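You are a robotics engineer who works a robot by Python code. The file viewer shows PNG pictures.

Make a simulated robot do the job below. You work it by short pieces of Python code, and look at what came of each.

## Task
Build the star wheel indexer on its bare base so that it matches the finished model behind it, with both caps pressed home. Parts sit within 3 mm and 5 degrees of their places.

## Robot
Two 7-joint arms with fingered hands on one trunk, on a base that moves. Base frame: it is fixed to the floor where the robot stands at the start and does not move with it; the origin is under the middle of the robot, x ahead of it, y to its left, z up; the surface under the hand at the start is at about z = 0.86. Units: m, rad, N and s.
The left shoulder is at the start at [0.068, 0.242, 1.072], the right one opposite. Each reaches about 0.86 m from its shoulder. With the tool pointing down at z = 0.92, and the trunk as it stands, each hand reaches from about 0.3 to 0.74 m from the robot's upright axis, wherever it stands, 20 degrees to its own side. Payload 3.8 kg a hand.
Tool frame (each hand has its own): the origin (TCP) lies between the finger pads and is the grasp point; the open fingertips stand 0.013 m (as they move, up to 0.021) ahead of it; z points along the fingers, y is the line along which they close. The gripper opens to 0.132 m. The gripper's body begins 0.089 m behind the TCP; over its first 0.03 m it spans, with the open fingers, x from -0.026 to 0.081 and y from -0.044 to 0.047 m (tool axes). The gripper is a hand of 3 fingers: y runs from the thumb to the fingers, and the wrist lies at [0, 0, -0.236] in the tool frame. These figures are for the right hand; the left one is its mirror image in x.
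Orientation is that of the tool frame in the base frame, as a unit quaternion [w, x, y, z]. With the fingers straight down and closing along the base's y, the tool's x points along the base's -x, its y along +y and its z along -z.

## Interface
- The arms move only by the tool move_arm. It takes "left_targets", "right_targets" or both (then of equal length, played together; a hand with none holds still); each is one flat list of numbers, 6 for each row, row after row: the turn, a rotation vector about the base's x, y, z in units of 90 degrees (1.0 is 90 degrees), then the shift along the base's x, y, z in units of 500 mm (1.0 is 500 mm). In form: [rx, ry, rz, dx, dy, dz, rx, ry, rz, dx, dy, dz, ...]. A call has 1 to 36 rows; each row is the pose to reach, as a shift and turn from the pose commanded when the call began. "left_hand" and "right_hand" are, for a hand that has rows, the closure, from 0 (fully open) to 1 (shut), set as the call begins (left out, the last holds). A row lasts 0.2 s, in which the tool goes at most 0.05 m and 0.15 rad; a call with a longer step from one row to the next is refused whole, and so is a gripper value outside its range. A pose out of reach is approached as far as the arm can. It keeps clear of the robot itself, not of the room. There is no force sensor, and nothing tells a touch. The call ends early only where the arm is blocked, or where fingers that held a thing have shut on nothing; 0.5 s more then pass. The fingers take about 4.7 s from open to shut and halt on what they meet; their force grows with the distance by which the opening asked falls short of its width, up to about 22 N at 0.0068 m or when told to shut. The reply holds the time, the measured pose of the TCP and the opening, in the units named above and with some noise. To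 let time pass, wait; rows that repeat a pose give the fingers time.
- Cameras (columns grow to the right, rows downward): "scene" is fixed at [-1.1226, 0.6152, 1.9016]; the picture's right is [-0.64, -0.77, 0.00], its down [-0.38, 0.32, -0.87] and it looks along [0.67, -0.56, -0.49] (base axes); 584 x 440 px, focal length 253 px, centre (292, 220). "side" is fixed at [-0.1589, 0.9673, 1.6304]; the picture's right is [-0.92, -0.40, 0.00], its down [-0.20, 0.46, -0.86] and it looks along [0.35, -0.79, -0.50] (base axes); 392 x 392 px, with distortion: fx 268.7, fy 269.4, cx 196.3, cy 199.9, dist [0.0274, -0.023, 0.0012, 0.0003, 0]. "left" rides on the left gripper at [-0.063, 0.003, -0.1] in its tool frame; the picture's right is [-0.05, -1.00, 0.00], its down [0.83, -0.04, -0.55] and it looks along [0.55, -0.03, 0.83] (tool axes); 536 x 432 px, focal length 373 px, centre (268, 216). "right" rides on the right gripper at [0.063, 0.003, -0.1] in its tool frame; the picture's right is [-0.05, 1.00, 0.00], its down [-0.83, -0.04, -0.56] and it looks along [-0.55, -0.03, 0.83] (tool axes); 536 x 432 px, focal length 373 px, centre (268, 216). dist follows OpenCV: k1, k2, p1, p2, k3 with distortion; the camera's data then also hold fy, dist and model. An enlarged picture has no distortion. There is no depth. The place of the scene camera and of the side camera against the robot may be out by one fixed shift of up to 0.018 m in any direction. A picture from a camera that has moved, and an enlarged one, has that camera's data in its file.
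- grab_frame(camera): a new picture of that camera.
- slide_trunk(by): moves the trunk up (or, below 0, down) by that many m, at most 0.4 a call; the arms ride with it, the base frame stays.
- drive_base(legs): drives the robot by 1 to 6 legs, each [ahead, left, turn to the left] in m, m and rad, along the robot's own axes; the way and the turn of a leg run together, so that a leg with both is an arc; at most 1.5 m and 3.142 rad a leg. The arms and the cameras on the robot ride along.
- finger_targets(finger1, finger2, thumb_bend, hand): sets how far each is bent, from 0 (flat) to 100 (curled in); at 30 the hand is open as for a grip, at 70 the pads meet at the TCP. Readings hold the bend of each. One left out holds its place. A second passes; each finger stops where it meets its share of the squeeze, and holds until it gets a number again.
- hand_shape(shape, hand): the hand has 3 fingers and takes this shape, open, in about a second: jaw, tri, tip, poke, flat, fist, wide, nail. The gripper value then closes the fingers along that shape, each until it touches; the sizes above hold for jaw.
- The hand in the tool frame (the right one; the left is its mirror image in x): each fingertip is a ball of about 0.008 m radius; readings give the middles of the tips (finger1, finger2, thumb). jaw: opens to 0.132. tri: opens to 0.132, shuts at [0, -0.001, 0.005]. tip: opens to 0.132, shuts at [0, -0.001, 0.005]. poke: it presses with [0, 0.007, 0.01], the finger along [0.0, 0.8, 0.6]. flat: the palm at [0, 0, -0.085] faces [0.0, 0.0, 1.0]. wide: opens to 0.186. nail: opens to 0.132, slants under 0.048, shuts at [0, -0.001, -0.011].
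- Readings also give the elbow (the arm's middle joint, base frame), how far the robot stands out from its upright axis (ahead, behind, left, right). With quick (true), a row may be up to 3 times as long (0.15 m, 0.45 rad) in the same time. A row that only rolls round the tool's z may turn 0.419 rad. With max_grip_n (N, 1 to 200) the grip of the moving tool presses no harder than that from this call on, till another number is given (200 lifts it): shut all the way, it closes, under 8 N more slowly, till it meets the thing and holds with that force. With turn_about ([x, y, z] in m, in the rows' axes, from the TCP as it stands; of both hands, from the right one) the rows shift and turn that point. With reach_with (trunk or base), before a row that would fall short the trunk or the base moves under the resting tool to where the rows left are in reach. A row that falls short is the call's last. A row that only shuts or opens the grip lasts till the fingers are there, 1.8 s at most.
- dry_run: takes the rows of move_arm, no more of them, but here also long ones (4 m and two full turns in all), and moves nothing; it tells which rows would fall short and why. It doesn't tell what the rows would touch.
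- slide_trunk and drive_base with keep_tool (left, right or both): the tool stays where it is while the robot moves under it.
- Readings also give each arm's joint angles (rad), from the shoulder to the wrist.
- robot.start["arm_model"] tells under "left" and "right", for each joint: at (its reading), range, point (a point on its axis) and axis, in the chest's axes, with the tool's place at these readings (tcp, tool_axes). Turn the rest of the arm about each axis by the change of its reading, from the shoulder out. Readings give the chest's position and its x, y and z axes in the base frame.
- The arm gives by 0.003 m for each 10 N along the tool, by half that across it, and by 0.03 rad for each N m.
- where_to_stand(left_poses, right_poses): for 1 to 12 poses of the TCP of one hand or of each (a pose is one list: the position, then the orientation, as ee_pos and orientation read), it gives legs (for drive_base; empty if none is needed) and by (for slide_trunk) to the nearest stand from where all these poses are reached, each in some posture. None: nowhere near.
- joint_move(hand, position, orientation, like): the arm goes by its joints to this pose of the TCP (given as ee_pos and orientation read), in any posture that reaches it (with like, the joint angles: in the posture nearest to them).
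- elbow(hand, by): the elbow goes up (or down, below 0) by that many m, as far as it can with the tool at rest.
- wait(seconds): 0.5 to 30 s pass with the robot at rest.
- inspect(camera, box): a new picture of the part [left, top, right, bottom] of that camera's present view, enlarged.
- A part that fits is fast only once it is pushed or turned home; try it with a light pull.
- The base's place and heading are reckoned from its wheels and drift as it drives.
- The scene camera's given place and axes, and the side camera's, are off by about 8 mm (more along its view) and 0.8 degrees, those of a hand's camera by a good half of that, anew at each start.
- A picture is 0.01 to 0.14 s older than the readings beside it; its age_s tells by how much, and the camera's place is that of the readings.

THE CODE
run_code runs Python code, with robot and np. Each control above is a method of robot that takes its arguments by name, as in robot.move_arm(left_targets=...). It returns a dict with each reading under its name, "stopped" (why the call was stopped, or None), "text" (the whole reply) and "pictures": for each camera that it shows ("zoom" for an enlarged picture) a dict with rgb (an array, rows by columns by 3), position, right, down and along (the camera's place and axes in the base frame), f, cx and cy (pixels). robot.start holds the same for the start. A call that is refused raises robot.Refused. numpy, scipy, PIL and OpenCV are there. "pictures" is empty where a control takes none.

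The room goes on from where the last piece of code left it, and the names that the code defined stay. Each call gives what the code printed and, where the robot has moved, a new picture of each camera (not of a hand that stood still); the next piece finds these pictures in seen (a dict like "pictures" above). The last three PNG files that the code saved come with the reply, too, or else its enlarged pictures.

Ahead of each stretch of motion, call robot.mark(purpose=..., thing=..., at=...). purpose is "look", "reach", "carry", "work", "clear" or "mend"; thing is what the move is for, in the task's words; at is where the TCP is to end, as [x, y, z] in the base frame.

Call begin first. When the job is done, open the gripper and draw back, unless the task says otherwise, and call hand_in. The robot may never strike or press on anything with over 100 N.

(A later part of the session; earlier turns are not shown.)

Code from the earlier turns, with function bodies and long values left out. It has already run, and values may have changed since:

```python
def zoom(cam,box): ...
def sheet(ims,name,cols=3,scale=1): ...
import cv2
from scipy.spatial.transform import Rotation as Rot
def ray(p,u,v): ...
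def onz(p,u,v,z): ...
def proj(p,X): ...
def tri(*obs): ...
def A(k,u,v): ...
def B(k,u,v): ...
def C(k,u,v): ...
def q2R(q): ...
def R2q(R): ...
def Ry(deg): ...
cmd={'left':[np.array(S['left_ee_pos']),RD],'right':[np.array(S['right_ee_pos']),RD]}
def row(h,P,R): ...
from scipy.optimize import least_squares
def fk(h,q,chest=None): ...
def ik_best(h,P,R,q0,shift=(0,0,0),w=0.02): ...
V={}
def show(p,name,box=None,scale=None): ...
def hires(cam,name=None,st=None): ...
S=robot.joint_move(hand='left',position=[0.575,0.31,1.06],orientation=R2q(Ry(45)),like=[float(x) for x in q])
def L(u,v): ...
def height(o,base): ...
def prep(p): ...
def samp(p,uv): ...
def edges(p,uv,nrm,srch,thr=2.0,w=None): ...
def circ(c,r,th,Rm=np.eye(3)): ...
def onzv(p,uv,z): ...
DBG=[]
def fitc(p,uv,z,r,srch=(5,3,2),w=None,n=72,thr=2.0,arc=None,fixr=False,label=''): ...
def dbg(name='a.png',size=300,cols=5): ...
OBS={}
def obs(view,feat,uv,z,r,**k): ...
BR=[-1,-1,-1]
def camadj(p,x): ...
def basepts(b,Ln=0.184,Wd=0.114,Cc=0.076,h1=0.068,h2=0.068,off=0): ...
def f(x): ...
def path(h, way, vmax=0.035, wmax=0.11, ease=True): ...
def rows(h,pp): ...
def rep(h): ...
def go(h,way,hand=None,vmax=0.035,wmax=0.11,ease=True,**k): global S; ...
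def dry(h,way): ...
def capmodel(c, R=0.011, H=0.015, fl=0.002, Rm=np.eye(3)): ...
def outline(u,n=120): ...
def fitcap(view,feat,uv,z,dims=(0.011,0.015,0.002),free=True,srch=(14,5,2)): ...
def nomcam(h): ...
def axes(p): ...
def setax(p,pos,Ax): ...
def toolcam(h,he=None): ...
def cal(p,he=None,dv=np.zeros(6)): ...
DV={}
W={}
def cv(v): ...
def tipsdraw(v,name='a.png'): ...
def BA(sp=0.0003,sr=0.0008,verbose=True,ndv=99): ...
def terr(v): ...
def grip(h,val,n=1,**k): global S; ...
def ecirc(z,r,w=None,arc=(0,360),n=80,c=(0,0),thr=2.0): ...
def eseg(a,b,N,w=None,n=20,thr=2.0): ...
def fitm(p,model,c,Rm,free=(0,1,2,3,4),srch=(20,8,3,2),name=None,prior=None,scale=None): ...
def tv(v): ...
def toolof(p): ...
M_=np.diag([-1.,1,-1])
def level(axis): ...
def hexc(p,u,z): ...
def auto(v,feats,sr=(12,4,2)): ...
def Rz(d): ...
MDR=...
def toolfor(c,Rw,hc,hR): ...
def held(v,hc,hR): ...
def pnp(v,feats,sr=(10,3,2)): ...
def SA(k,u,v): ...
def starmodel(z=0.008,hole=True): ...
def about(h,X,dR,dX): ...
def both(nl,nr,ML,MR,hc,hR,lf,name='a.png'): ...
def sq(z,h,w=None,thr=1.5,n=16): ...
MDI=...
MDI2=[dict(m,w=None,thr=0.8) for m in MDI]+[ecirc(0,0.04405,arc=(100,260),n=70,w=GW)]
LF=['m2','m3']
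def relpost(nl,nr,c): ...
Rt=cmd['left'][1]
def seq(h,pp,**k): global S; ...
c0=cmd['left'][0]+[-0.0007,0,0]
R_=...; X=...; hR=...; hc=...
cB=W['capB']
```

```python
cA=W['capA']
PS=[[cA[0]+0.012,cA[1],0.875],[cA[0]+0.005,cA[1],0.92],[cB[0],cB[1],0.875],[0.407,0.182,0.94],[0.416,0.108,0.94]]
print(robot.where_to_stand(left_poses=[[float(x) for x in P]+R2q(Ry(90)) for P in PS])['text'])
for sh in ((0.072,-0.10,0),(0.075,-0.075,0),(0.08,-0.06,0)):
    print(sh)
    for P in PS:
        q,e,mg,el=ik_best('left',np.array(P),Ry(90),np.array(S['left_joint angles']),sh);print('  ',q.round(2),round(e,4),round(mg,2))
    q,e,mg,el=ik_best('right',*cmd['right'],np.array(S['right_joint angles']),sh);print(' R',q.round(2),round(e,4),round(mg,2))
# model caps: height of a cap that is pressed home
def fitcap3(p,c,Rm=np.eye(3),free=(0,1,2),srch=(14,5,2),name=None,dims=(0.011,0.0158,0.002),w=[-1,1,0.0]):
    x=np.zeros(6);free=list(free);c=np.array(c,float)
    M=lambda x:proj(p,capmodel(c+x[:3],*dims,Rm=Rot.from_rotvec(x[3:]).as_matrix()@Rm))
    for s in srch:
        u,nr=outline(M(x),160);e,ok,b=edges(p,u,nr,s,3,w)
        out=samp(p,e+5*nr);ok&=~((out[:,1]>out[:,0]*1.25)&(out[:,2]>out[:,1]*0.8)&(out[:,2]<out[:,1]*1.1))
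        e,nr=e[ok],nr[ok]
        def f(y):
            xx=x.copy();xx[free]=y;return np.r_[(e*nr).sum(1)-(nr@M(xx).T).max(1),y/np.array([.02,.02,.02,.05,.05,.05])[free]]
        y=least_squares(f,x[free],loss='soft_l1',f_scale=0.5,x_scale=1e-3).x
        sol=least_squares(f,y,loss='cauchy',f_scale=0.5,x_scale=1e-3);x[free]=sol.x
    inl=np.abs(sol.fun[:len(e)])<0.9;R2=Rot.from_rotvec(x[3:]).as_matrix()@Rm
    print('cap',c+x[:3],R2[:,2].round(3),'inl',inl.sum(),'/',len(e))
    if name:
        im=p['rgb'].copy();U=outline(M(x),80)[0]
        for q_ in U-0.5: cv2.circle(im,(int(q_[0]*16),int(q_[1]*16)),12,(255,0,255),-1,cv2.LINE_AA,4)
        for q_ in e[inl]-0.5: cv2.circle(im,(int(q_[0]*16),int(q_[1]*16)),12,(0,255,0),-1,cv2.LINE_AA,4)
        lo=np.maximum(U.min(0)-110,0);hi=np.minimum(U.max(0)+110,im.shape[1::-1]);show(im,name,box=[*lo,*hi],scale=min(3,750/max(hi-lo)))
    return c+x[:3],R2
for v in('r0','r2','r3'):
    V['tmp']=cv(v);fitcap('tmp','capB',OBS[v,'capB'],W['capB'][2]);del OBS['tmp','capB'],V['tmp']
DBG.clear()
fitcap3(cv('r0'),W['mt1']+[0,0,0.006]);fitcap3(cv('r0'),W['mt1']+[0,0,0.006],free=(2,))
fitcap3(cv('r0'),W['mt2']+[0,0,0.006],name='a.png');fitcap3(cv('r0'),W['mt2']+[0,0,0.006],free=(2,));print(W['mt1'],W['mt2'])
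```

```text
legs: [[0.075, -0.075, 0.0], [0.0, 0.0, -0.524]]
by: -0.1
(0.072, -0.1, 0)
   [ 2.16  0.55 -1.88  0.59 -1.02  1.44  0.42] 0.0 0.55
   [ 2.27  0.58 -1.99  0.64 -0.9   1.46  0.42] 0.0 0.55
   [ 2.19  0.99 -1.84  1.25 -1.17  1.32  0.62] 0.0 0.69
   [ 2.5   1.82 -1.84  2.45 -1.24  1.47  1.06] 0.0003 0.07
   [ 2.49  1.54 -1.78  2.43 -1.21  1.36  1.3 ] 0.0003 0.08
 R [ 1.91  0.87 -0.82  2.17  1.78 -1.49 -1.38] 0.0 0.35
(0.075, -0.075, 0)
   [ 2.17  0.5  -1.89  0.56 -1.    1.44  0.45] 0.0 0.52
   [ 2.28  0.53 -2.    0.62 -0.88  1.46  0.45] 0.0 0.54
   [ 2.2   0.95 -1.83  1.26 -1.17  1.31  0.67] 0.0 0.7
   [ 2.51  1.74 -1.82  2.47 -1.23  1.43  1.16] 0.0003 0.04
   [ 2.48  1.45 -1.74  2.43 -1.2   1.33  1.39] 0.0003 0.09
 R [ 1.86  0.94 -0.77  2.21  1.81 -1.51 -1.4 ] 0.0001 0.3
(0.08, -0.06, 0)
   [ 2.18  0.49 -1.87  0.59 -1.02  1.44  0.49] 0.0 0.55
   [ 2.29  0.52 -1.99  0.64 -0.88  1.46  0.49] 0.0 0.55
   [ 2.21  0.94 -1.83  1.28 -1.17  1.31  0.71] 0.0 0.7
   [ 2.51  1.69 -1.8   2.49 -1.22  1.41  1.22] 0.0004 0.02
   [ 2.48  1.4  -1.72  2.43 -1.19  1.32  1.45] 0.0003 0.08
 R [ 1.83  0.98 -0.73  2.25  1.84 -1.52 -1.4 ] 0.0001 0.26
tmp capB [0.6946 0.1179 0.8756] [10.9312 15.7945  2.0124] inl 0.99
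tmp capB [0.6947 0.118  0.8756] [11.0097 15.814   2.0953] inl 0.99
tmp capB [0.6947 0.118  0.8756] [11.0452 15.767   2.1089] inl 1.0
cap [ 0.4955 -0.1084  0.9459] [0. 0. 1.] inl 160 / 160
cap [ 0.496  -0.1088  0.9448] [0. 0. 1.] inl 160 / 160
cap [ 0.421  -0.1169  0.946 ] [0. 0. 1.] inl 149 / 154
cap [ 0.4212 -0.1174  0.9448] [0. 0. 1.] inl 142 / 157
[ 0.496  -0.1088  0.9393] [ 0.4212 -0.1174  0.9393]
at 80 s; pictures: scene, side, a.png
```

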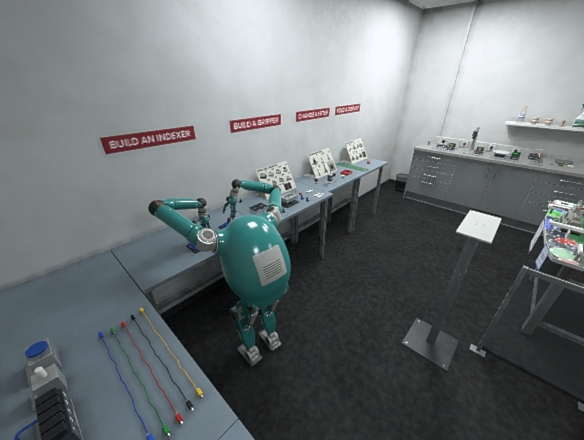

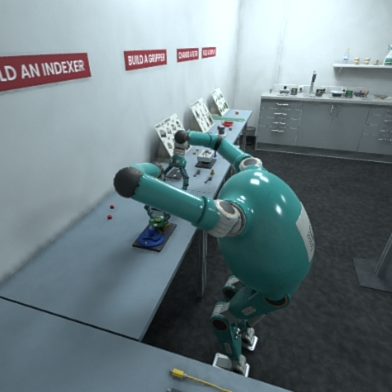

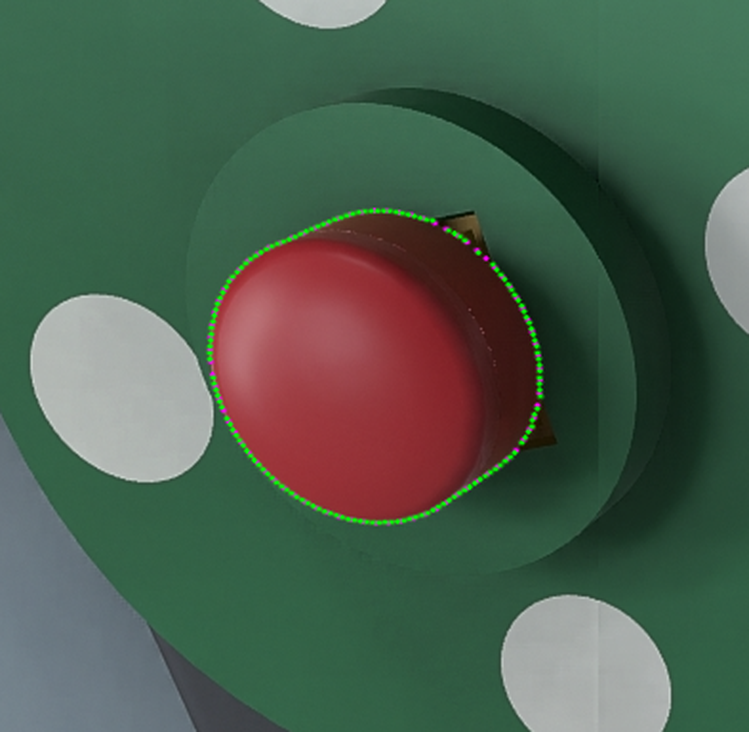

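```python
robot.mark(purpose='reach',thing='first red cap',at=[0.697,0.118,0.875])
c0=cmd['left'][0].copy()
go('left',[(c0+[0,0,0.03],Ry(90)),(c0+[0.025,0.001,0.045],Ry(90)),([0.62,0.116,0.955],Ry(90))],vmax=0.034)
S=robot.drive_base(legs=[[0.068,-0.09,0.0]],keep_tool='both')
print(S['text']);rep('left');rep('right')
```

```text
left t 82.1 stopped None cmd [0.62  0.116 0.955] err mm [ 0.8  0.9 -0.6] rot mrad [0.  5.7 0. ] open 0.0506
  tips [[-0.0125, 0.0333, 0.0055], [0.012, 0.0344, 0.0048], [0.0005, -0.0335, 0.0041]] bend [55.0, 54.0, 55.0] q [2.335, 0.798, -1.787, 1.121, -1.084, 1.47, 0.726] chest [0.0387, -0.0016, 1.0821]
time_s: 85.2
left_ee_pos: [0.6203, 0.1212, 0.9531]
left_orientation: [0.0, -0.706, 0.708, 0.001]
left_opening: 0.0506
left_shape: jaw
left_bend: [55.0, 54.0, 55.0]
left_fingertips: [[-0.0125, 0.0333, 0.0055], [0.012, 0.0344, 0.0048], [0.0005, -0.0335, 0.0041]]
left_joint angles: [2.372, 1.171, -1.81, 1.585, -1.15, 1.417, 0.808]
left_elbow: [0.3979, 0.3143, 1.2245]
right_ee_pos: [0.4311, -0.0738, 1.0122]
right_orientation: [0.153, -0.69, 0.691, 0.153]
right_opening: 0.106
right_shape: jaw
right_bend: [38.0, 38.0, 38.0]
right_fingertips: [[0.0123, 0.0614, 0.0056], [-0.0115, 0.0602, 0.0052], [-0.0005, -0.0601, 0.0041]]
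right_joint angles: [1.993, 0.981, -0.935, 2.173, 1.854, -1.382, -1.436]
right_elbow: [0.4394, -0.4608, 1.144]
trunk travel left (down, up): [-0.383, 0.099]
robot x, y, heading: [0.0702, -0.0909, 0.003]
stands out: [0.623, 0.28, 0.481, 0.442]
chest position: [0.1061, -0.0869, 1.0828]
chest axes: [[0.8995, 0.0001, -0.4369], [-0.0001, 1.0, 0.0001], [0.4369, -0.0001, 0.8995]]
left t 85.2 stopped None cmd [0.62  0.116 0.955] err mm [ 0.3  5.2 -1.9] rot mrad [ 1.4  1.4 -2.8] open 0.0506
  tips [[-0.0125, 0.0333, 0.0055], [0.012, 0.0344, 0.0048], [0.0005, -0.0335, 0.0041]] bend [55.0, 54.0, 55.0] q [2.372, 1.171, -1.81, 1.585, -1.15, 1.417, 0.808] chest [0.1061, -0.0869, 1.0828]
right t 85.2 stopped None cmd [ 0.43  -0.075  1.01 ] err mm [1.1 1.2 2.2] rot mrad [-0.2  0.3 -1.4] open 0.106
  tips [[0.0123, 0.0614, 0.0056], [-0.0115, 0.0602, 0.0052], [-0.0005, -0.0601, 0.0041]] bend [38.0, 38.0, 38.0] q [1.993, 0.981, -0.935, 2.173, 1.854, -1.382, -1.436] chest [0.1061, -0.0869, 1.0828]
at 85 s; pictures: scene, right, left, side
```

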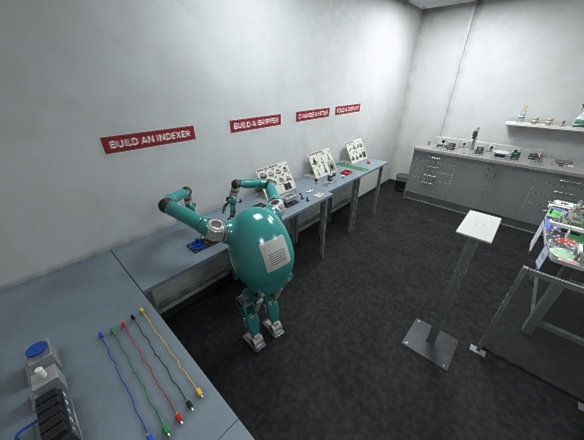

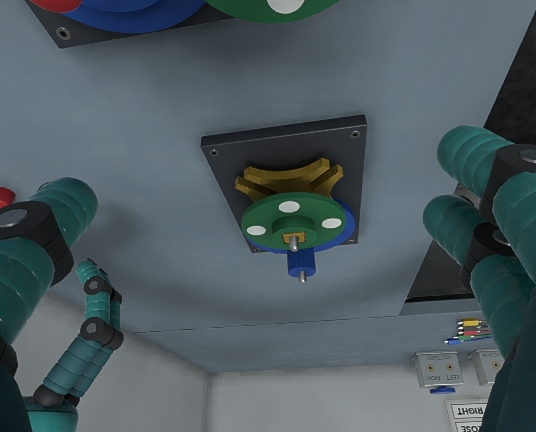

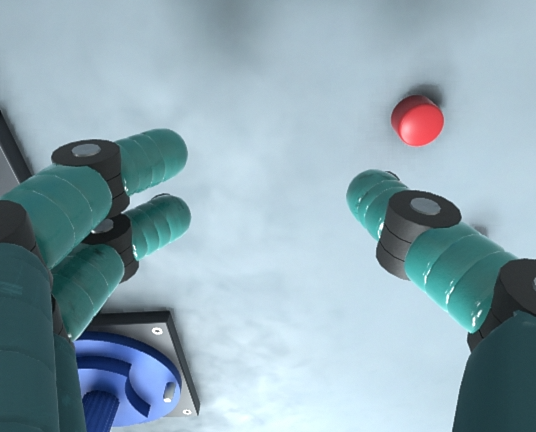

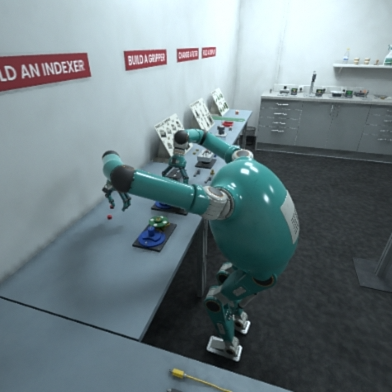

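```python
hires('left','l27');hires('right','r31')
for v,d in (('l27',dict(m1=(157.5,331),m3=(187,412))),('r31',dict(m1=(63,33),sFR=(214,152),sNR=(355.5,134)))):
    for k,uv in d.items():
        obs(v,k,np.array(uv)*4+1,0.872,0.0038,w=BR,srch=(10,4,2));OBS[v,k]=hexc(cv(v),OBS[v,k],0.8723)
c,_=fitcap3(cv('l27'),onz(cv('l27'),420*4,126*4,W['capB'][2]),free=(0,1),srch=(25,8,2));OBS['l27','capB']=proj(cv('l27'),c)
DBG.clear()
raw={v:toolof(V[v]) for v in('l27','r31')}
def odo(P,Rm,x):
    Rr=Rot.from_rotvec([0,0,x[2]]).as_matrix();c=np.array([0.5,0.05,0]);return Rr@(P-c)+c+[x[0],x[1],0],Rr@Rm
def f(x):
    r=[]
    for i,v in enumerate(raw):
        V[v]['tool0']=odo(*raw[v],x[:3]);dv=x[3+6*i:9+6*i];p=cal(V[v],None,dv)
        r+=[(proj(p,W[k])-OBS[vv,k])/0.35 for vv,k in OBS if vv==v]+[dv/np.r_[[0.0005]*3,[0.001]*3]]
    return np.concatenate(r)
s=least_squares(f,np.zeros(15),x_scale=1e-3);print((s.x*1000).round(2),f(s.x).round(1))
OD=s.x[:3].copy();DV['l27']=s.x[3:9];DV['r31']=s.x[9:]
_toolof=toolof
def toolof(p):
    if 'tool0' not in p: p['tool0']=odo(*_toolof(p),OD)
    return p['tool0']
# what is commanded now, from a dry run's fingertips
print(robot.dry_run(left_targets=[0.0]*6)['text']);print(raw['l27'][0])
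for h,v in(('left','l27'),('right','r31')):
    P,Rm=cv(v)['tool'];cmd[h]=[P.copy(),Rot.from_matrix(Rm)];print(h,P)
show(V['l27'],'a.png',scale=0.2)
```

```text
l27 m1 [ 629.2 1324.4] [ 0.5462 -0.0455  0.872 ] r 3.75 inl 1.00
l27 m3 [ 749.1 1648.5] [ 0.5604 -0.1562  0.872 ] r 3.75 inl 1.00
r31 m1 [253.5 135.1] [ 0.5472 -0.0483  0.872 ] r 3.93 inl 0.85
r31 sFR [856. 612.] [0.4782 0.0615 0.872 ] r 3.97 inl 0.79
r31 sNR [1420.5  539.4] [0.3642 0.0482 0.872 ] r 3.82 inl 0.74
cap [0.6936 0.117  0.8756] [0. 0. 1.] inl 149 / 160
[ 0.05  0.34  0.52  0.98  0.45 -0.08  0.99 -0.16  0.41 -0.98 -0.45 -0.93 -0.61  1.    0.  ] [ 0.3  0.7 -0.3 -0.7  0.1 -0.2  2.   0.9 -0.2  1.  -0.2  0.4  0.1 -0.1  0.  -0.4  0.1  0.1 -2.  -0.9 -1.9 -0.6  1.   0. ]
every row is in reach
left fingertips at the last pose, as now bent (base frame): [[0.587, 0.133, 0.948], [0.586, 0.109, 0.948], [0.654, 0.121, 0.949]]
[0.6202 0.1202 0.9531]
left [0.6212 0.121  0.953 ]
right [ 0.4293 -0.0734  1.0113]
at 85 s; pictures: scene, side, a.png
```

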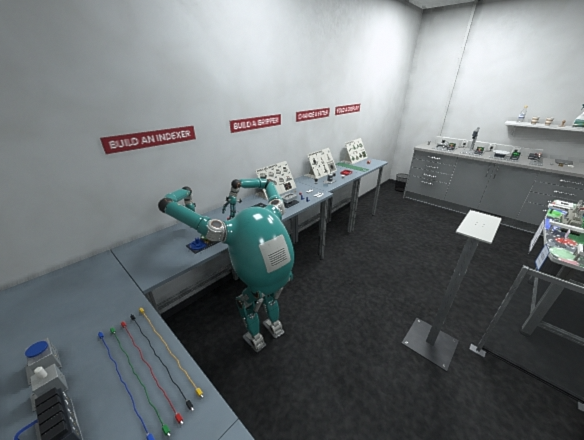

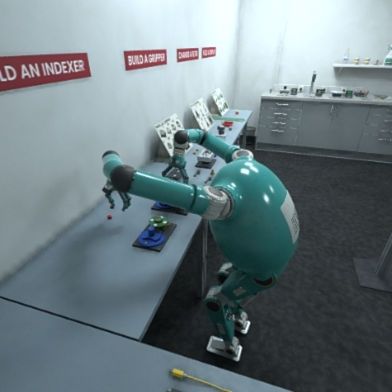

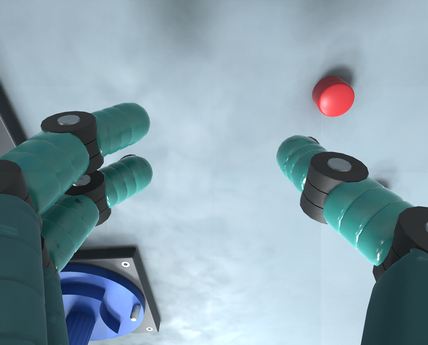

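```python
cmd['left']=[np.array([0.6206,0.1212,0.9532]),cmd['left'][1]]
tgt=np.array([cB[0],cB[1],0.8755])-Ry(90).apply([0,0.003,0])
go('left',[(tgt+[-0.015,0,0.05],Ry(90)),(tgt+[0,0,0.028],Ry(90)),(tgt,Ry(90))],hand=0.68,vmax=0.018)
hires('left','l28');terr('l28')
P,Rm=cv('l28')['tool']
hc0,_=fitcap3(tv('l28'),M_@Rm.T@(cB-P),srch=(30,10,3),name='a.png')
```

```text
left t 87.4 stopped None cmd [0.6976 0.118  0.8755] err mm [ 0.8 -1.1  1. ] rot mrad [ 1.4  1.4 -2.8] open 0.0416
  tips [[-0.0119, 0.0298, 0.0064], [0.0119, 0.0286, 0.005], [0.0006, -0.0306, 0.0039]] bend [57.0, 57.0, 57.0] q [2.176, 0.948, -1.798, 1.196, -1.178, 1.347, 0.623] chest [0.1062, -0.0869, 1.0828]
l28 tool [0.6976 0.1172 0.8762] err [-0.02 -0.76  0.69] [ 1.1  1.5 -1.9]
cap [ 0.0014  0.0047 -0.0002] [0. 0. 1.] inl 147 / 154
at 87 s; pictures: scene, left, side, a.png
```

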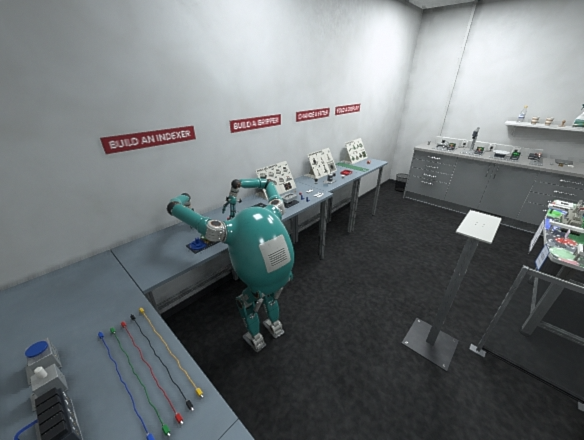

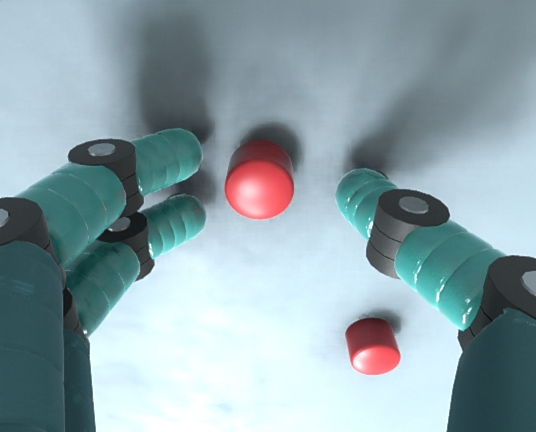

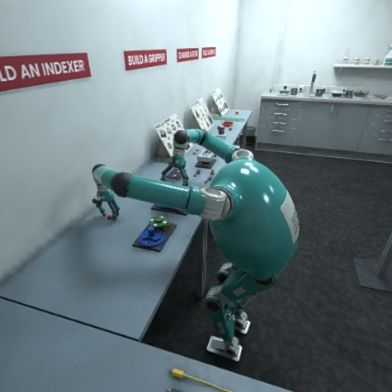

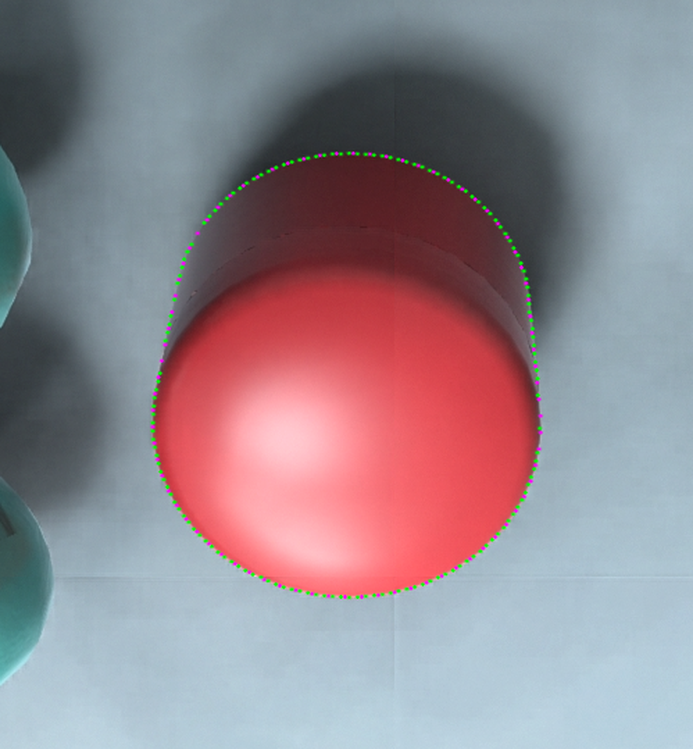

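```python
t_=cmd['left'][0]+Rz(90)@[0.0014,0.0017,-0.0006]
seq('left',[(t_,Ry(90))])
grip('left',1.0,max_grip_n=22)
robot.mark(purpose='carry',thing='first red cap',at=[0.4075,0.182,0.955])
go('left',[(cmd['left'][0]+[0,0,0.03],Ry(90))],vmax=0.015)
hires('left','l29');terr('l29')
hc,hR=fitcap3(tv('l29'),[0,0.003,0.0005],srch=(30,10,3))
hc,hR=fitcap3(tv('l29'),hc,free=(0,1,2,3,4),srch=(6,3),name='a.png')
```

```text
left t 88.0 stopped None cmd [0.6959 0.1194 0.8749] err mm [0.1 0.  0.8] rot mrad [ 1.4  1.4 -2.8] open 0.0416
  tips [[-0.0119, 0.0298, 0.0064], [0.0119, 0.0286, 0.005], [0.0006, -0.0306, 0.0039]] bend [57.0, 57.0, 57.0] q [2.176, 0.956, -1.799, 1.211, -1.182, 1.342, 0.628] chest [0.1062, -0.0868, 1.0828]
left t 89.9 stopped None cmd [0.6959 0.1194 0.8749] err mm [0.1 0.  1.1] rot mrad [ 1.4  1.4 -2.8] open 0.0139
  tips [[-0.0118, 0.0125, 0.005], [0.0113, 0.0131, 0.005], [-0.0005, -0.0144, 0.0031]] bend [68.0, 67.0, 65.0] q [2.176, 0.956, -1.798, 1.211, -1.182, 1.344, 0.628] chest [0.1062, -0.0869, 1.0828]
left t 91.2 stopped None cmd [0.6959 0.1194 0.9049] err mm [-2.1 -0.7  0. ] rot mrad [ 1.4  1.4 -2.8] open 0.014
  tips [[-0.0118, 0.0125, 0.005], [0.0113, 0.0131, 0.005], [-0.0005, -0.0144, 0.0031]] bend [68.0, 67.0, 65.0] q [2.218, 0.969, -1.782, 1.203, -1.168, 1.4, 0.623] chest [0.1062, -0.0869, 1.0828]
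l29 tool [0.695  0.12   0.9049] err [-0.87  0.57 -0.05] [ 2.4  2.3 -2.3]
cap [-0.0009  0.003   0.0019] [0. 0. 1.] inl 69 / 84
cap [-0.0008  0.0029  0.002 ] [-0.001 -0.019  1.   ] inl 83 / 84
at 91 s; pictures: scene, left, side, a.png
```

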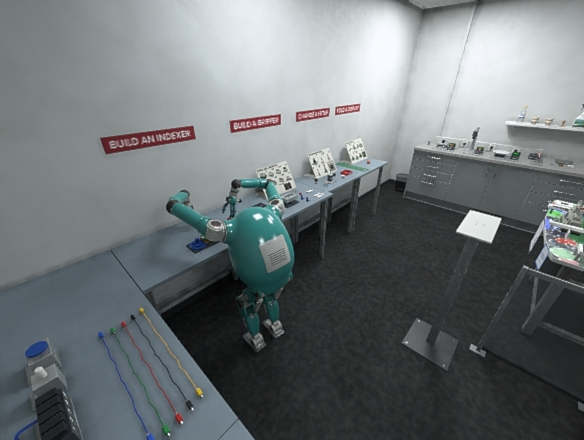

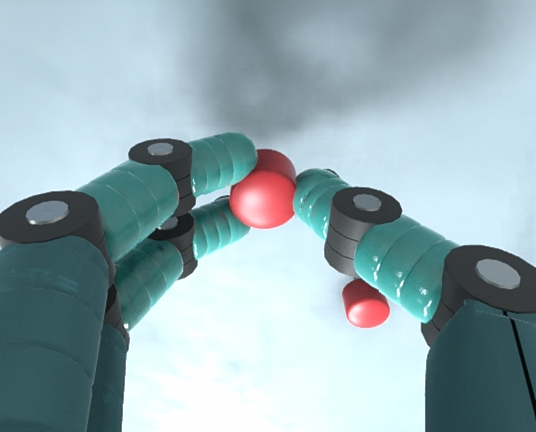

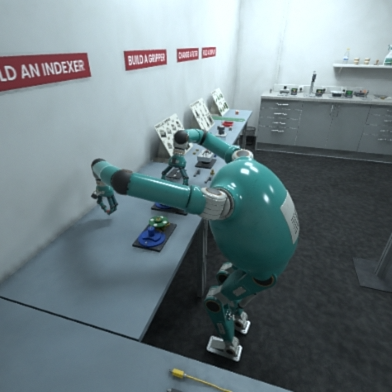

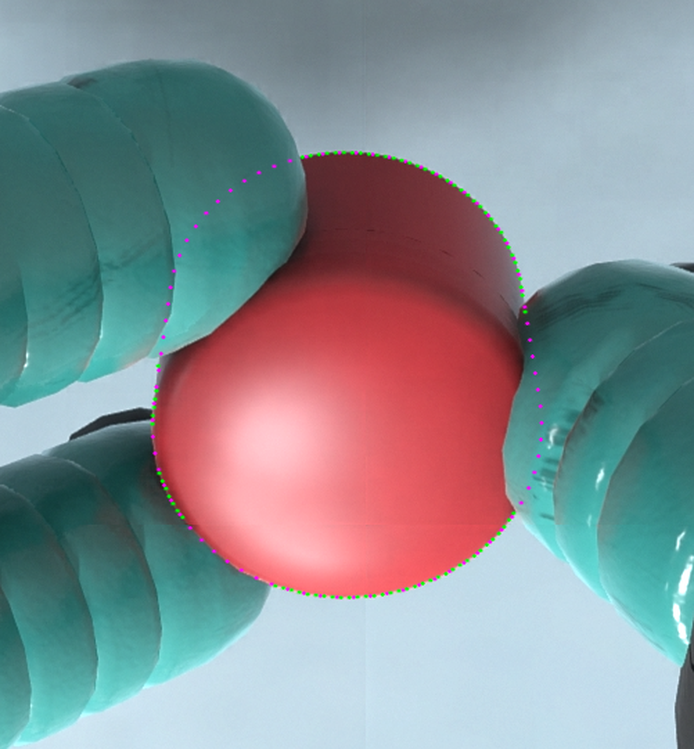

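```python
Pt,Rt=toolfor(W['t1']+[0,0,0.0158+0.004],Rz(90),hc,hR);print(Pt)
Rt=Rot.from_rotvec([-0.001,-0.001,0])*Rt
c0=cmd['left'][0]
way=[(c0+[-0.04,0.009,0.03],Ry(90)),(c0+[-0.15,0.032,0.068],Ry(90)),(Pt+[0.022,-0.004,0.021],Rt),(Pt+[0,0,0.011],Rt),(Pt,Rt)]
dry('left',way+[(Pt-[0,0,0.03],Rt)])
def go(h,way,hand=None,vmax=0.035,wmax=0.11,ease=True,hold=0,**k):
    global S
    pp=path(h,way,vmax,wmax,ease);pp+=[pp[-1]]*hold;a={h+'_targets':rows(h,pp)}
    d=robot.dry_run(**a)['text']
    if not d.startswith('every row'): raise RuntimeError(d)
    if hand is not None: a[h+'_hand']=hand
    S=robot.move_arm(**a,**k)
    cmd[h]=[pp[-1][0].copy(),pp[-1][1]];rep(h)
    if S['stopped']: print(S['text'])
go('left',way,vmax=0.032,hold=1)
def capboth(nl,nr,hc,hR,post,lf):
    hires('left',nl);hires('right',nr)
    hc,hR=fitcap3(tv(nl),hc,hR,free=(0,1,2,3,4),srch=(25,8,3),name='a.png')
    pnp(nl,lf);pnp(nr,['sFR','sNR','m1']);terr(nl)
    c,R_=held(nl,hc,hR)
    c2,R2=fitcap3(cv(nr),c,R_,free=(0,1,2,3,4),srch=(8,4,2),name='b.png')
    m1,m2=c-R_[:,2]*0.008,c2-R2[:,2]*0.008
    X,_=tri((cv(nl),*proj(cv(nl),m1)),(cv(nr),*proj(cv(nr),m2)))
    B_=X-R_[:,2]*0.0078
    print('mid: left',((m1-post)*1000).round(2),'right',((m2-post)*1000).round(2),'| axis',R_[:,2].round(3),'bottom-post',((B_-post)*1000).round(2),'top z %.4f'%(X[2]+0.008))
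    return hc,hR,B_,R_
hc,hR,X,R_=capboth('l30','r32',hc,hR,W['t1'],['sNL','sFL','sNR','m2'])
show(V['l30'],'c.png',scale=0.5)
```

```text
[0.4075 0.1831 0.9572]
every row is in reach
left t 94.2 stopped None cmd [0.4075 0.1831 0.9572] err mm [ 0.3 -0.9 -0.6] rot mrad [-3.4  5.8 -0. ] open 0.0139
  tips [[-0.0118, 0.0125, 0.005], [0.0113, 0.0131, 0.005], [-0.0005, -0.0144, 0.0031]] bend [68.0, 67.0, 65.0] q [2.482, 1.782, -1.74, 2.431, -1.197, 1.484, 1.103] chest [0.106, -0.0853, 1.0831]
cap [-0.0006  0.0028  0.0022] [ 0.004 -0.029  1.   ] inl 76 / 81
l30 ['m2'] [ 0.34  0.31 -0.71  0.73 -0.22  0.27] res 0.06
r32 ['sFR', 'sNR', 'm1'] [-0.68 -0.6  -0.96 -0.56  0.91 -0.27] res 0.13
l30 tool [0.408  0.1827 0.9561] err [ 0.53 -0.39 -1.02] [-1.9  3.7 -0.1]
cap [0.4053 0.184  0.9584] [ 0.021 -0.019  1.   ] inl 81 / 81
mid: left [ 0.53 -0.25 10.97] right [ 0.55  1.79 11.08] | axis [0.013 0.009 1.   ] bottom-post [0.47 0.08 3.85] top z 0.9590
at 94 s; pictures: scene, left, side, a.png, b.png, c.png
```

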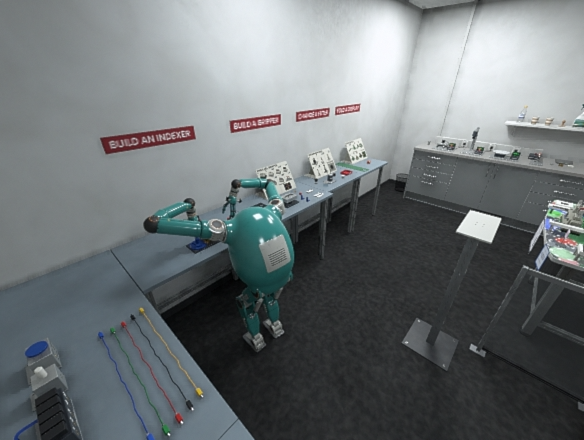

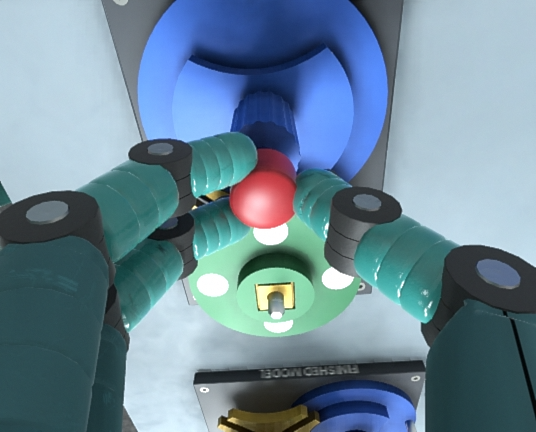

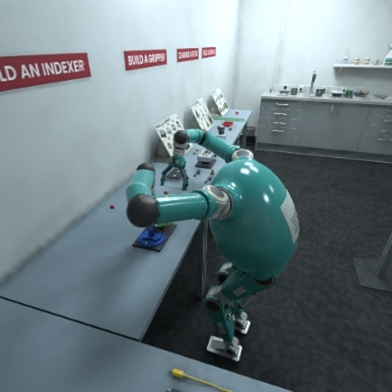

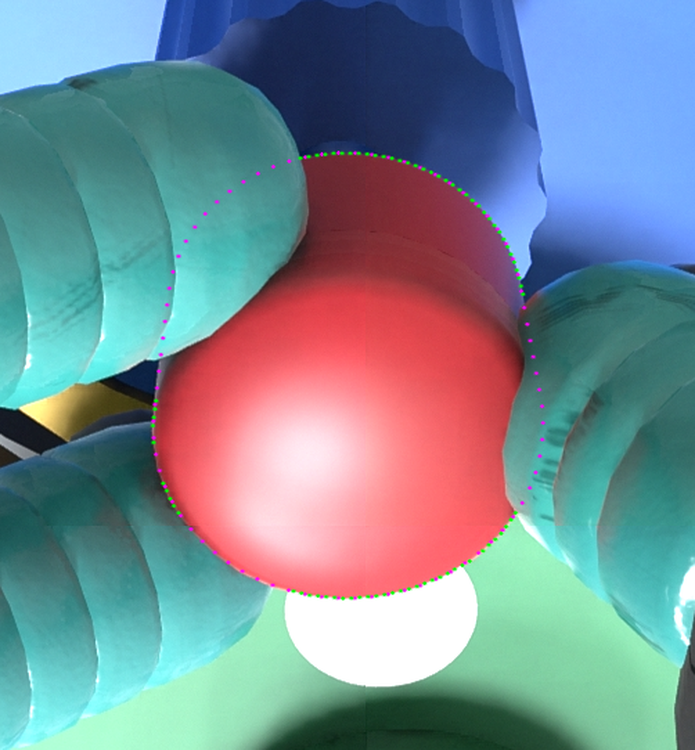

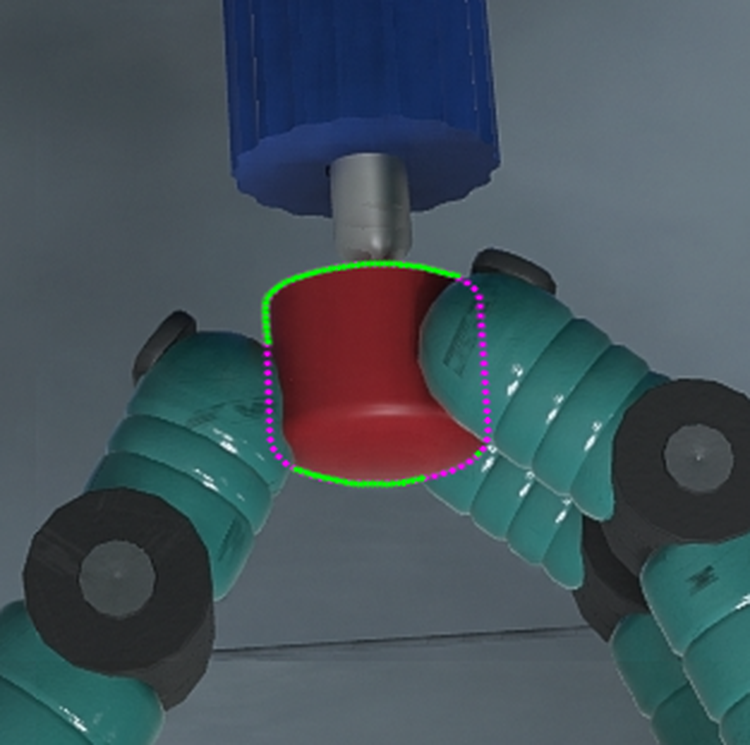

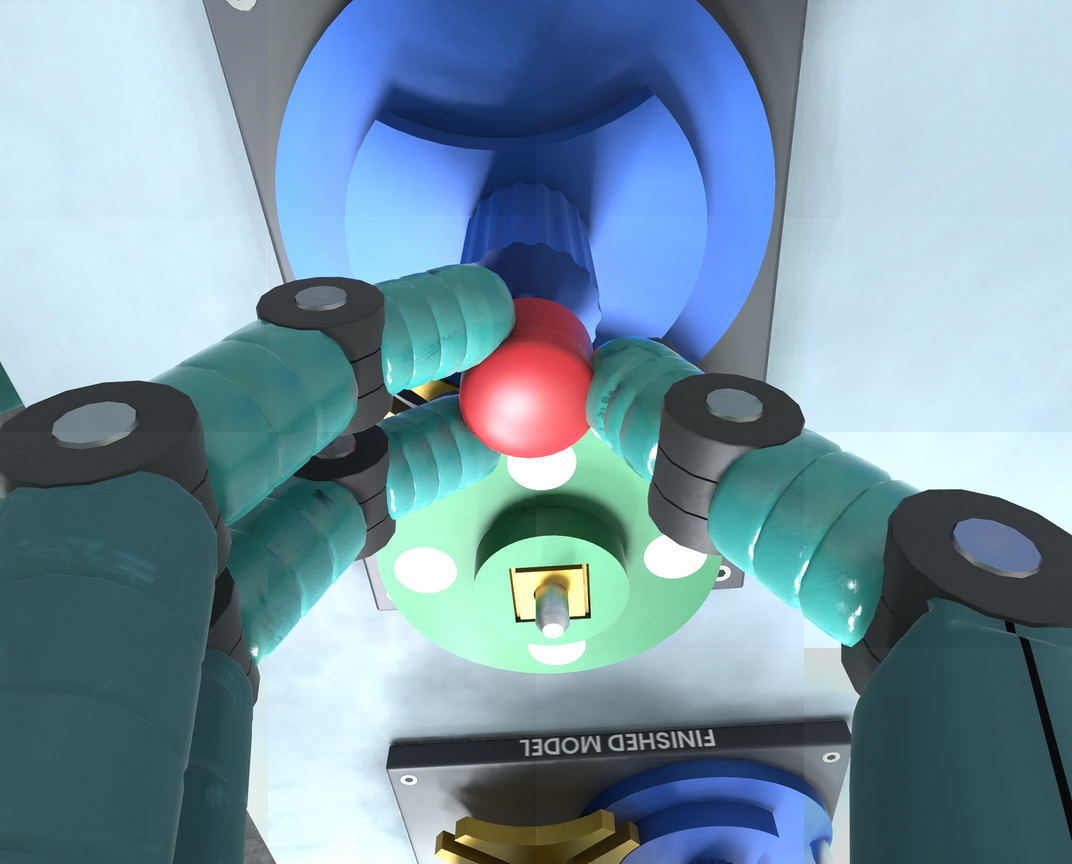

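```python
pnp('l30',['m1','m2','t2']);c,R_=held('l30',hc,hR);print((c-R_[:,2]*0.0158-W['t1'])*1000)
fitm(cv('l30'),[MDR[0],MDR[1],MDR[3]],[*W['t1'][:2],0.872],Rz(96.7),free=(0,1,2,5),srch=(5,3,2))
robot.mark(purpose='work',thing='first red cap',at=[0.407,0.183,0.942])
c0,Rt=about('left',X,Rot.from_rotvec([0,-0.014,0]),np.array([-0.00045,0,0]))
go('left',[(c0+[0,0,-0.002],Rt),(c0+[0,0,-0.0145],Rt)],vmax=0.003,hold=1)
LF1=['sNL','m1','m2','t2']
hc,hR,X,R_=capboth('l31','r33',hc,hR,W['t1'],LF1)
```

```text
l30 ['m1', 'm2', 't2'] [ 0.52 -0.05 -0.06  3.06 -1.5  -0.81] res 0.39
[ 0.627  -0.6433  3.8135]
fit [0.4047 0.1825 0.8724] axis [0. 0. 1.] yaw 96.86 inl 158 / 218 [45, 55, 58]
left t 95.9 stopped None cmd [0.4068 0.1831 0.9427] err mm [0.3 0.1 1.5] rot mrad [-0.5  5.7 -0. ] open 0.014
  tips [[-0.0118, 0.0125, 0.005], [0.0113, 0.0131, 0.005], [-0.0005, -0.0144, 0.0031]] bend [68.0, 67.0, 65.0] q [2.45, 1.789, -1.749, 2.461, -1.244, 1.45, 1.121] chest [0.1061, -0.0852, 1.0831]
cap [-0.0006  0.0025  0.0027] [-0.021 -0.037  0.999] inl 53 / 57
l31 ['m1', 'm2', 't2'] [-0.11 -0.43 -0.03 -0.52 -0.38 -0.97] res 0.13
r33 ['sFR', 'sNR', 'm1'] [-0.86 -0.55 -0.87 -0.59  0.81 -0.06] res 0.12
l31 tool [0.4071 0.1827 0.9438] err [ 0.3  -0.43  1.09] [ 0.1  3.9 -0.7]
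cap [0.4044 0.1821 0.9461] [ 0.012 -0.016  1.   ] inl 77 / 77
mid: left [-0.1  -0.11 -0.94] right [-0.28 -0.11 -1.2 ] | axis [ 0.006 -0.019  1.   ] bottom-post [-0.23 -0.09 -8.95] top z 0.9462
at 96 s; pictures: scene, left, side, a.png, b.png
```

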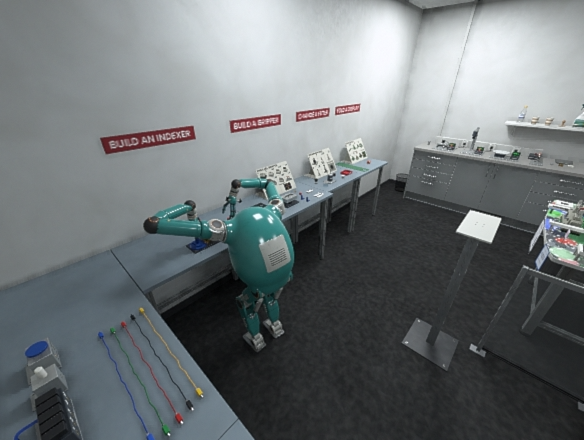

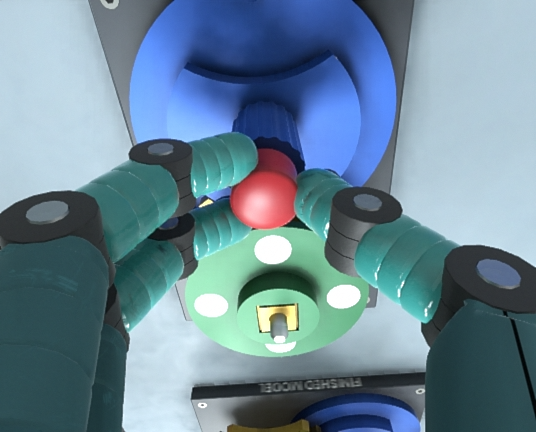

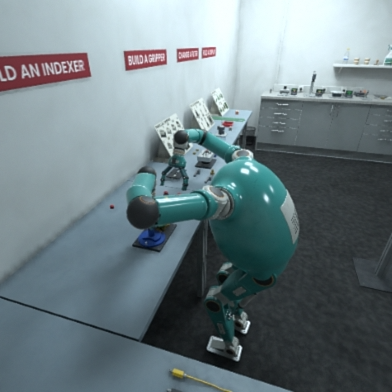

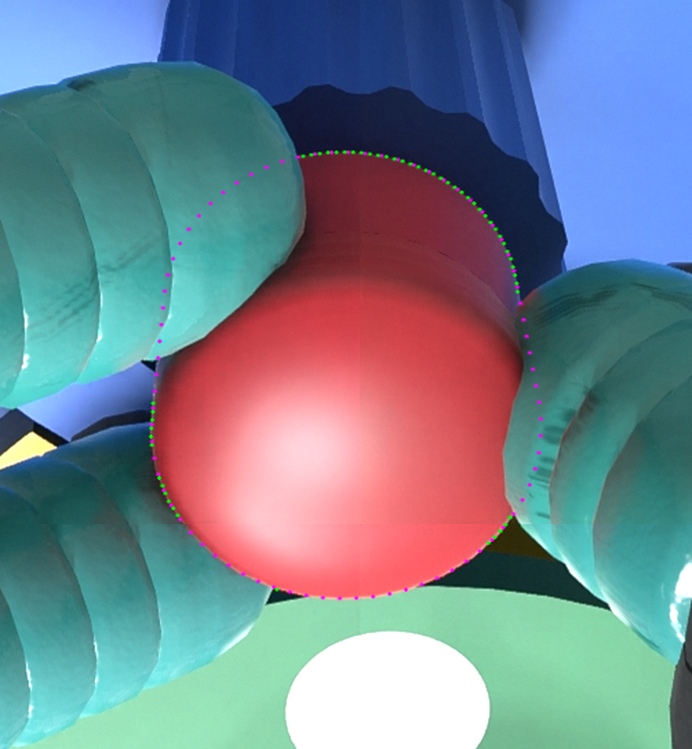

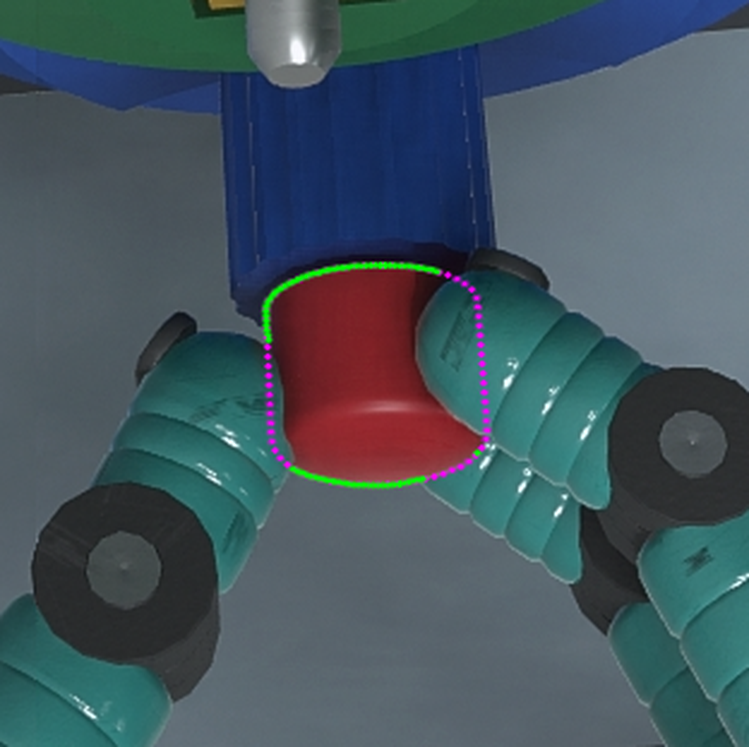

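```python
go('left',[(cmd['left'][0]+[0,0,-0.006],Rt)],vmax=0.002,hold=1,ease=False)
hc,hR,X,R_=capboth('l32','r34',hc,hR,W['t1'],LF1)
```

```text
left t 97.2 stopped None cmd [0.4068 0.1831 0.9367] err mm [-1.  -0.3  5.5] rot mrad [-0.5 -2.8  0. ] open 0.0147
  tips [[-0.0124, 0.0108, 0.0038], [0.0123, 0.012, 0.0041], [-0.0003, -0.0165, 0.0026]] bend [69.0, 68.0, 65.0] q [2.442, 1.792, -1.749, 2.47, -1.258, 1.442, 1.122] chest [0.1057, -0.0855, 1.0831]
cap [-0.0005  0.0022  0.0041] [-0.022 -0.034  0.999] inl 48 / 51
l32 ['m1', 'm2', 't2'] [ 0.56 -0.57  0.01 -0.64 -0.95 -1.01] res 0.22
r34 ['sFR', 'sNR', 'm1'] [-0.81 -0.48 -0.94 -0.55  0.8  -0.08] res 0.12
l32 tool [0.4068 0.1829 0.941 ] err [ 0.03 -0.22  4.33] [-1.  -2.9 -0.4]
cap [0.4045 0.182  0.9451] [ 0.009 -0.013  1.   ] inl 70 / 72
mid: left [-0.03  0.18 -2.3 ] right [-0.13 -0.21 -2.19] | axis [-0.003 -0.019  1.   ] bottom-post [ -0.07   0.31 -10.13] top z 0.9450
at 97 s; pictures: scene, side, a.png, b.png
```

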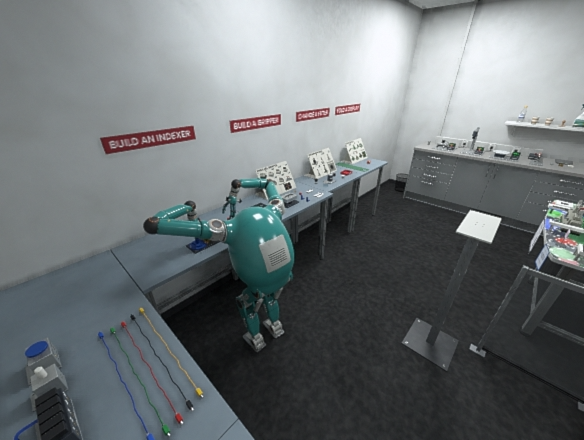

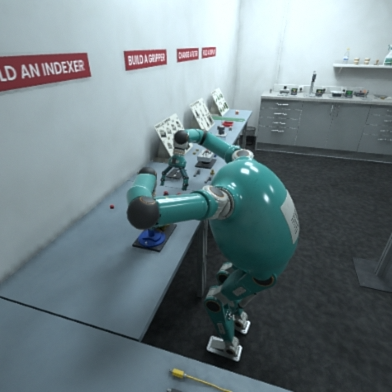

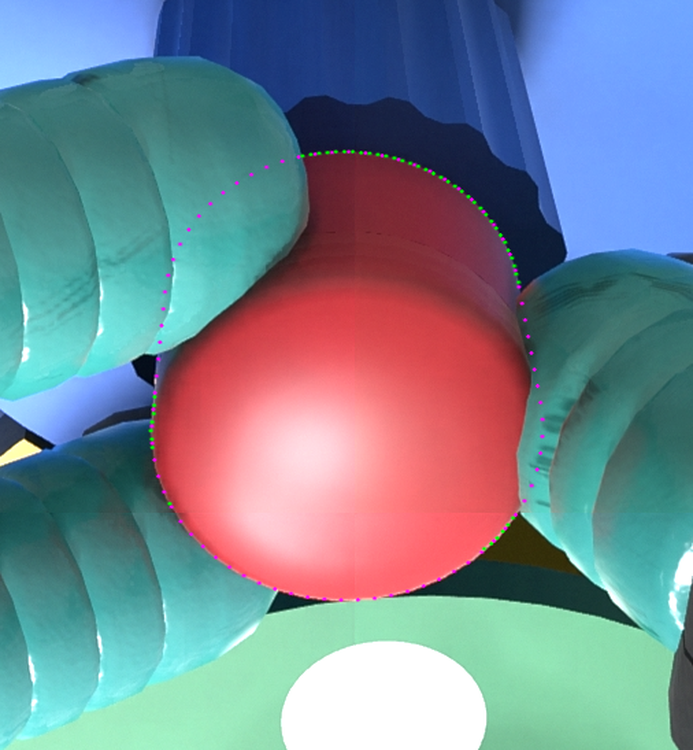

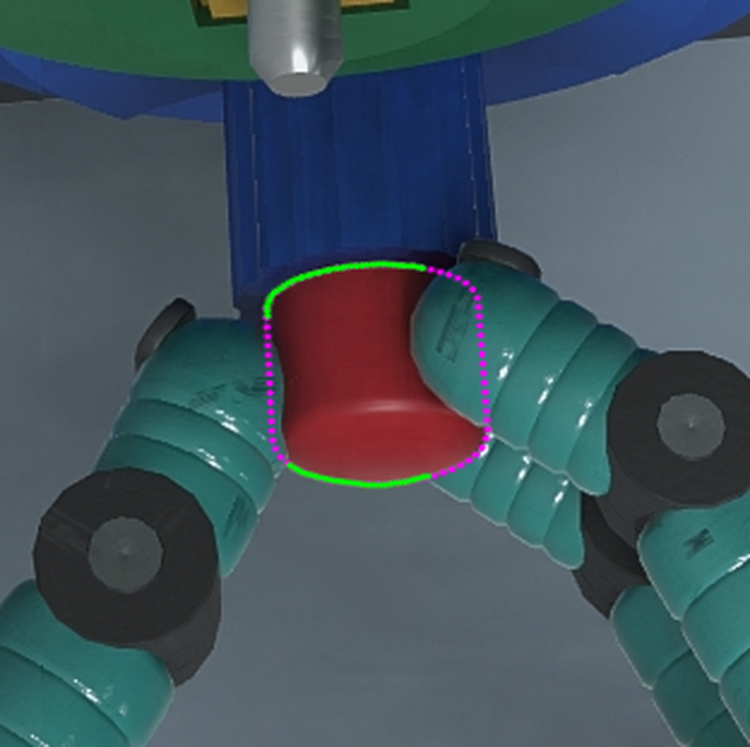

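```python
c0=cmd['left'][0].copy();c0[2]=0.9447
go('left',[(c0,Rt)],vmax=0.003,hold=2,ease=False)
hc,hR,X,R_=capboth('l33','r35',hc,hR,W['t1'],LF1)
```

```text
left t 98.3 stopped None cmd [0.4068 0.1831 0.9447] err mm [ 0.2 -0.5 -1.1] rot mrad [-1.9  4.3 -0. ] open 0.0131
  tips [[-0.0118, 0.0118, 0.0053], [0.0117, 0.0132, 0.0048], [0.0003, -0.0143, 0.0021]] bend [68.0, 67.0, 65.0] q [2.443, 1.787, -1.742, 2.461, -1.244, 1.45, 1.119] chest [0.106, -0.085, 1.083]
cap [-0.0005  0.0028  0.0018] [-0.017 -0.029  0.999] inl 60 / 62
l33 ['m1', 'm2'] [ 0.05 -0.03 -0.53  0.56 -0.84 -0.46] res 0.14
r35 ['sFR', 'sNR', 'm1'] [-0.82 -0.56 -1.   -0.64  0.85 -0.08] res 0.14
l33 tool [0.407  0.1827 0.9434] err [ 0.16 -0.35 -1.27] [0.1 3.6 0.2]
cap [0.4045 0.1824 0.945 ] [ 0.005 -0.014  1.   ] inl 76 / 76
mid: left [-0.37  0.05 -2.19] right [-0.09  0.2  -2.36] | axis [-0.001 -0.014  1.   ] bottom-post [ -0.21   0.12 -10.08] top z 0.9451
at 98 s; pictures: scene, side, a.png, b.png
```

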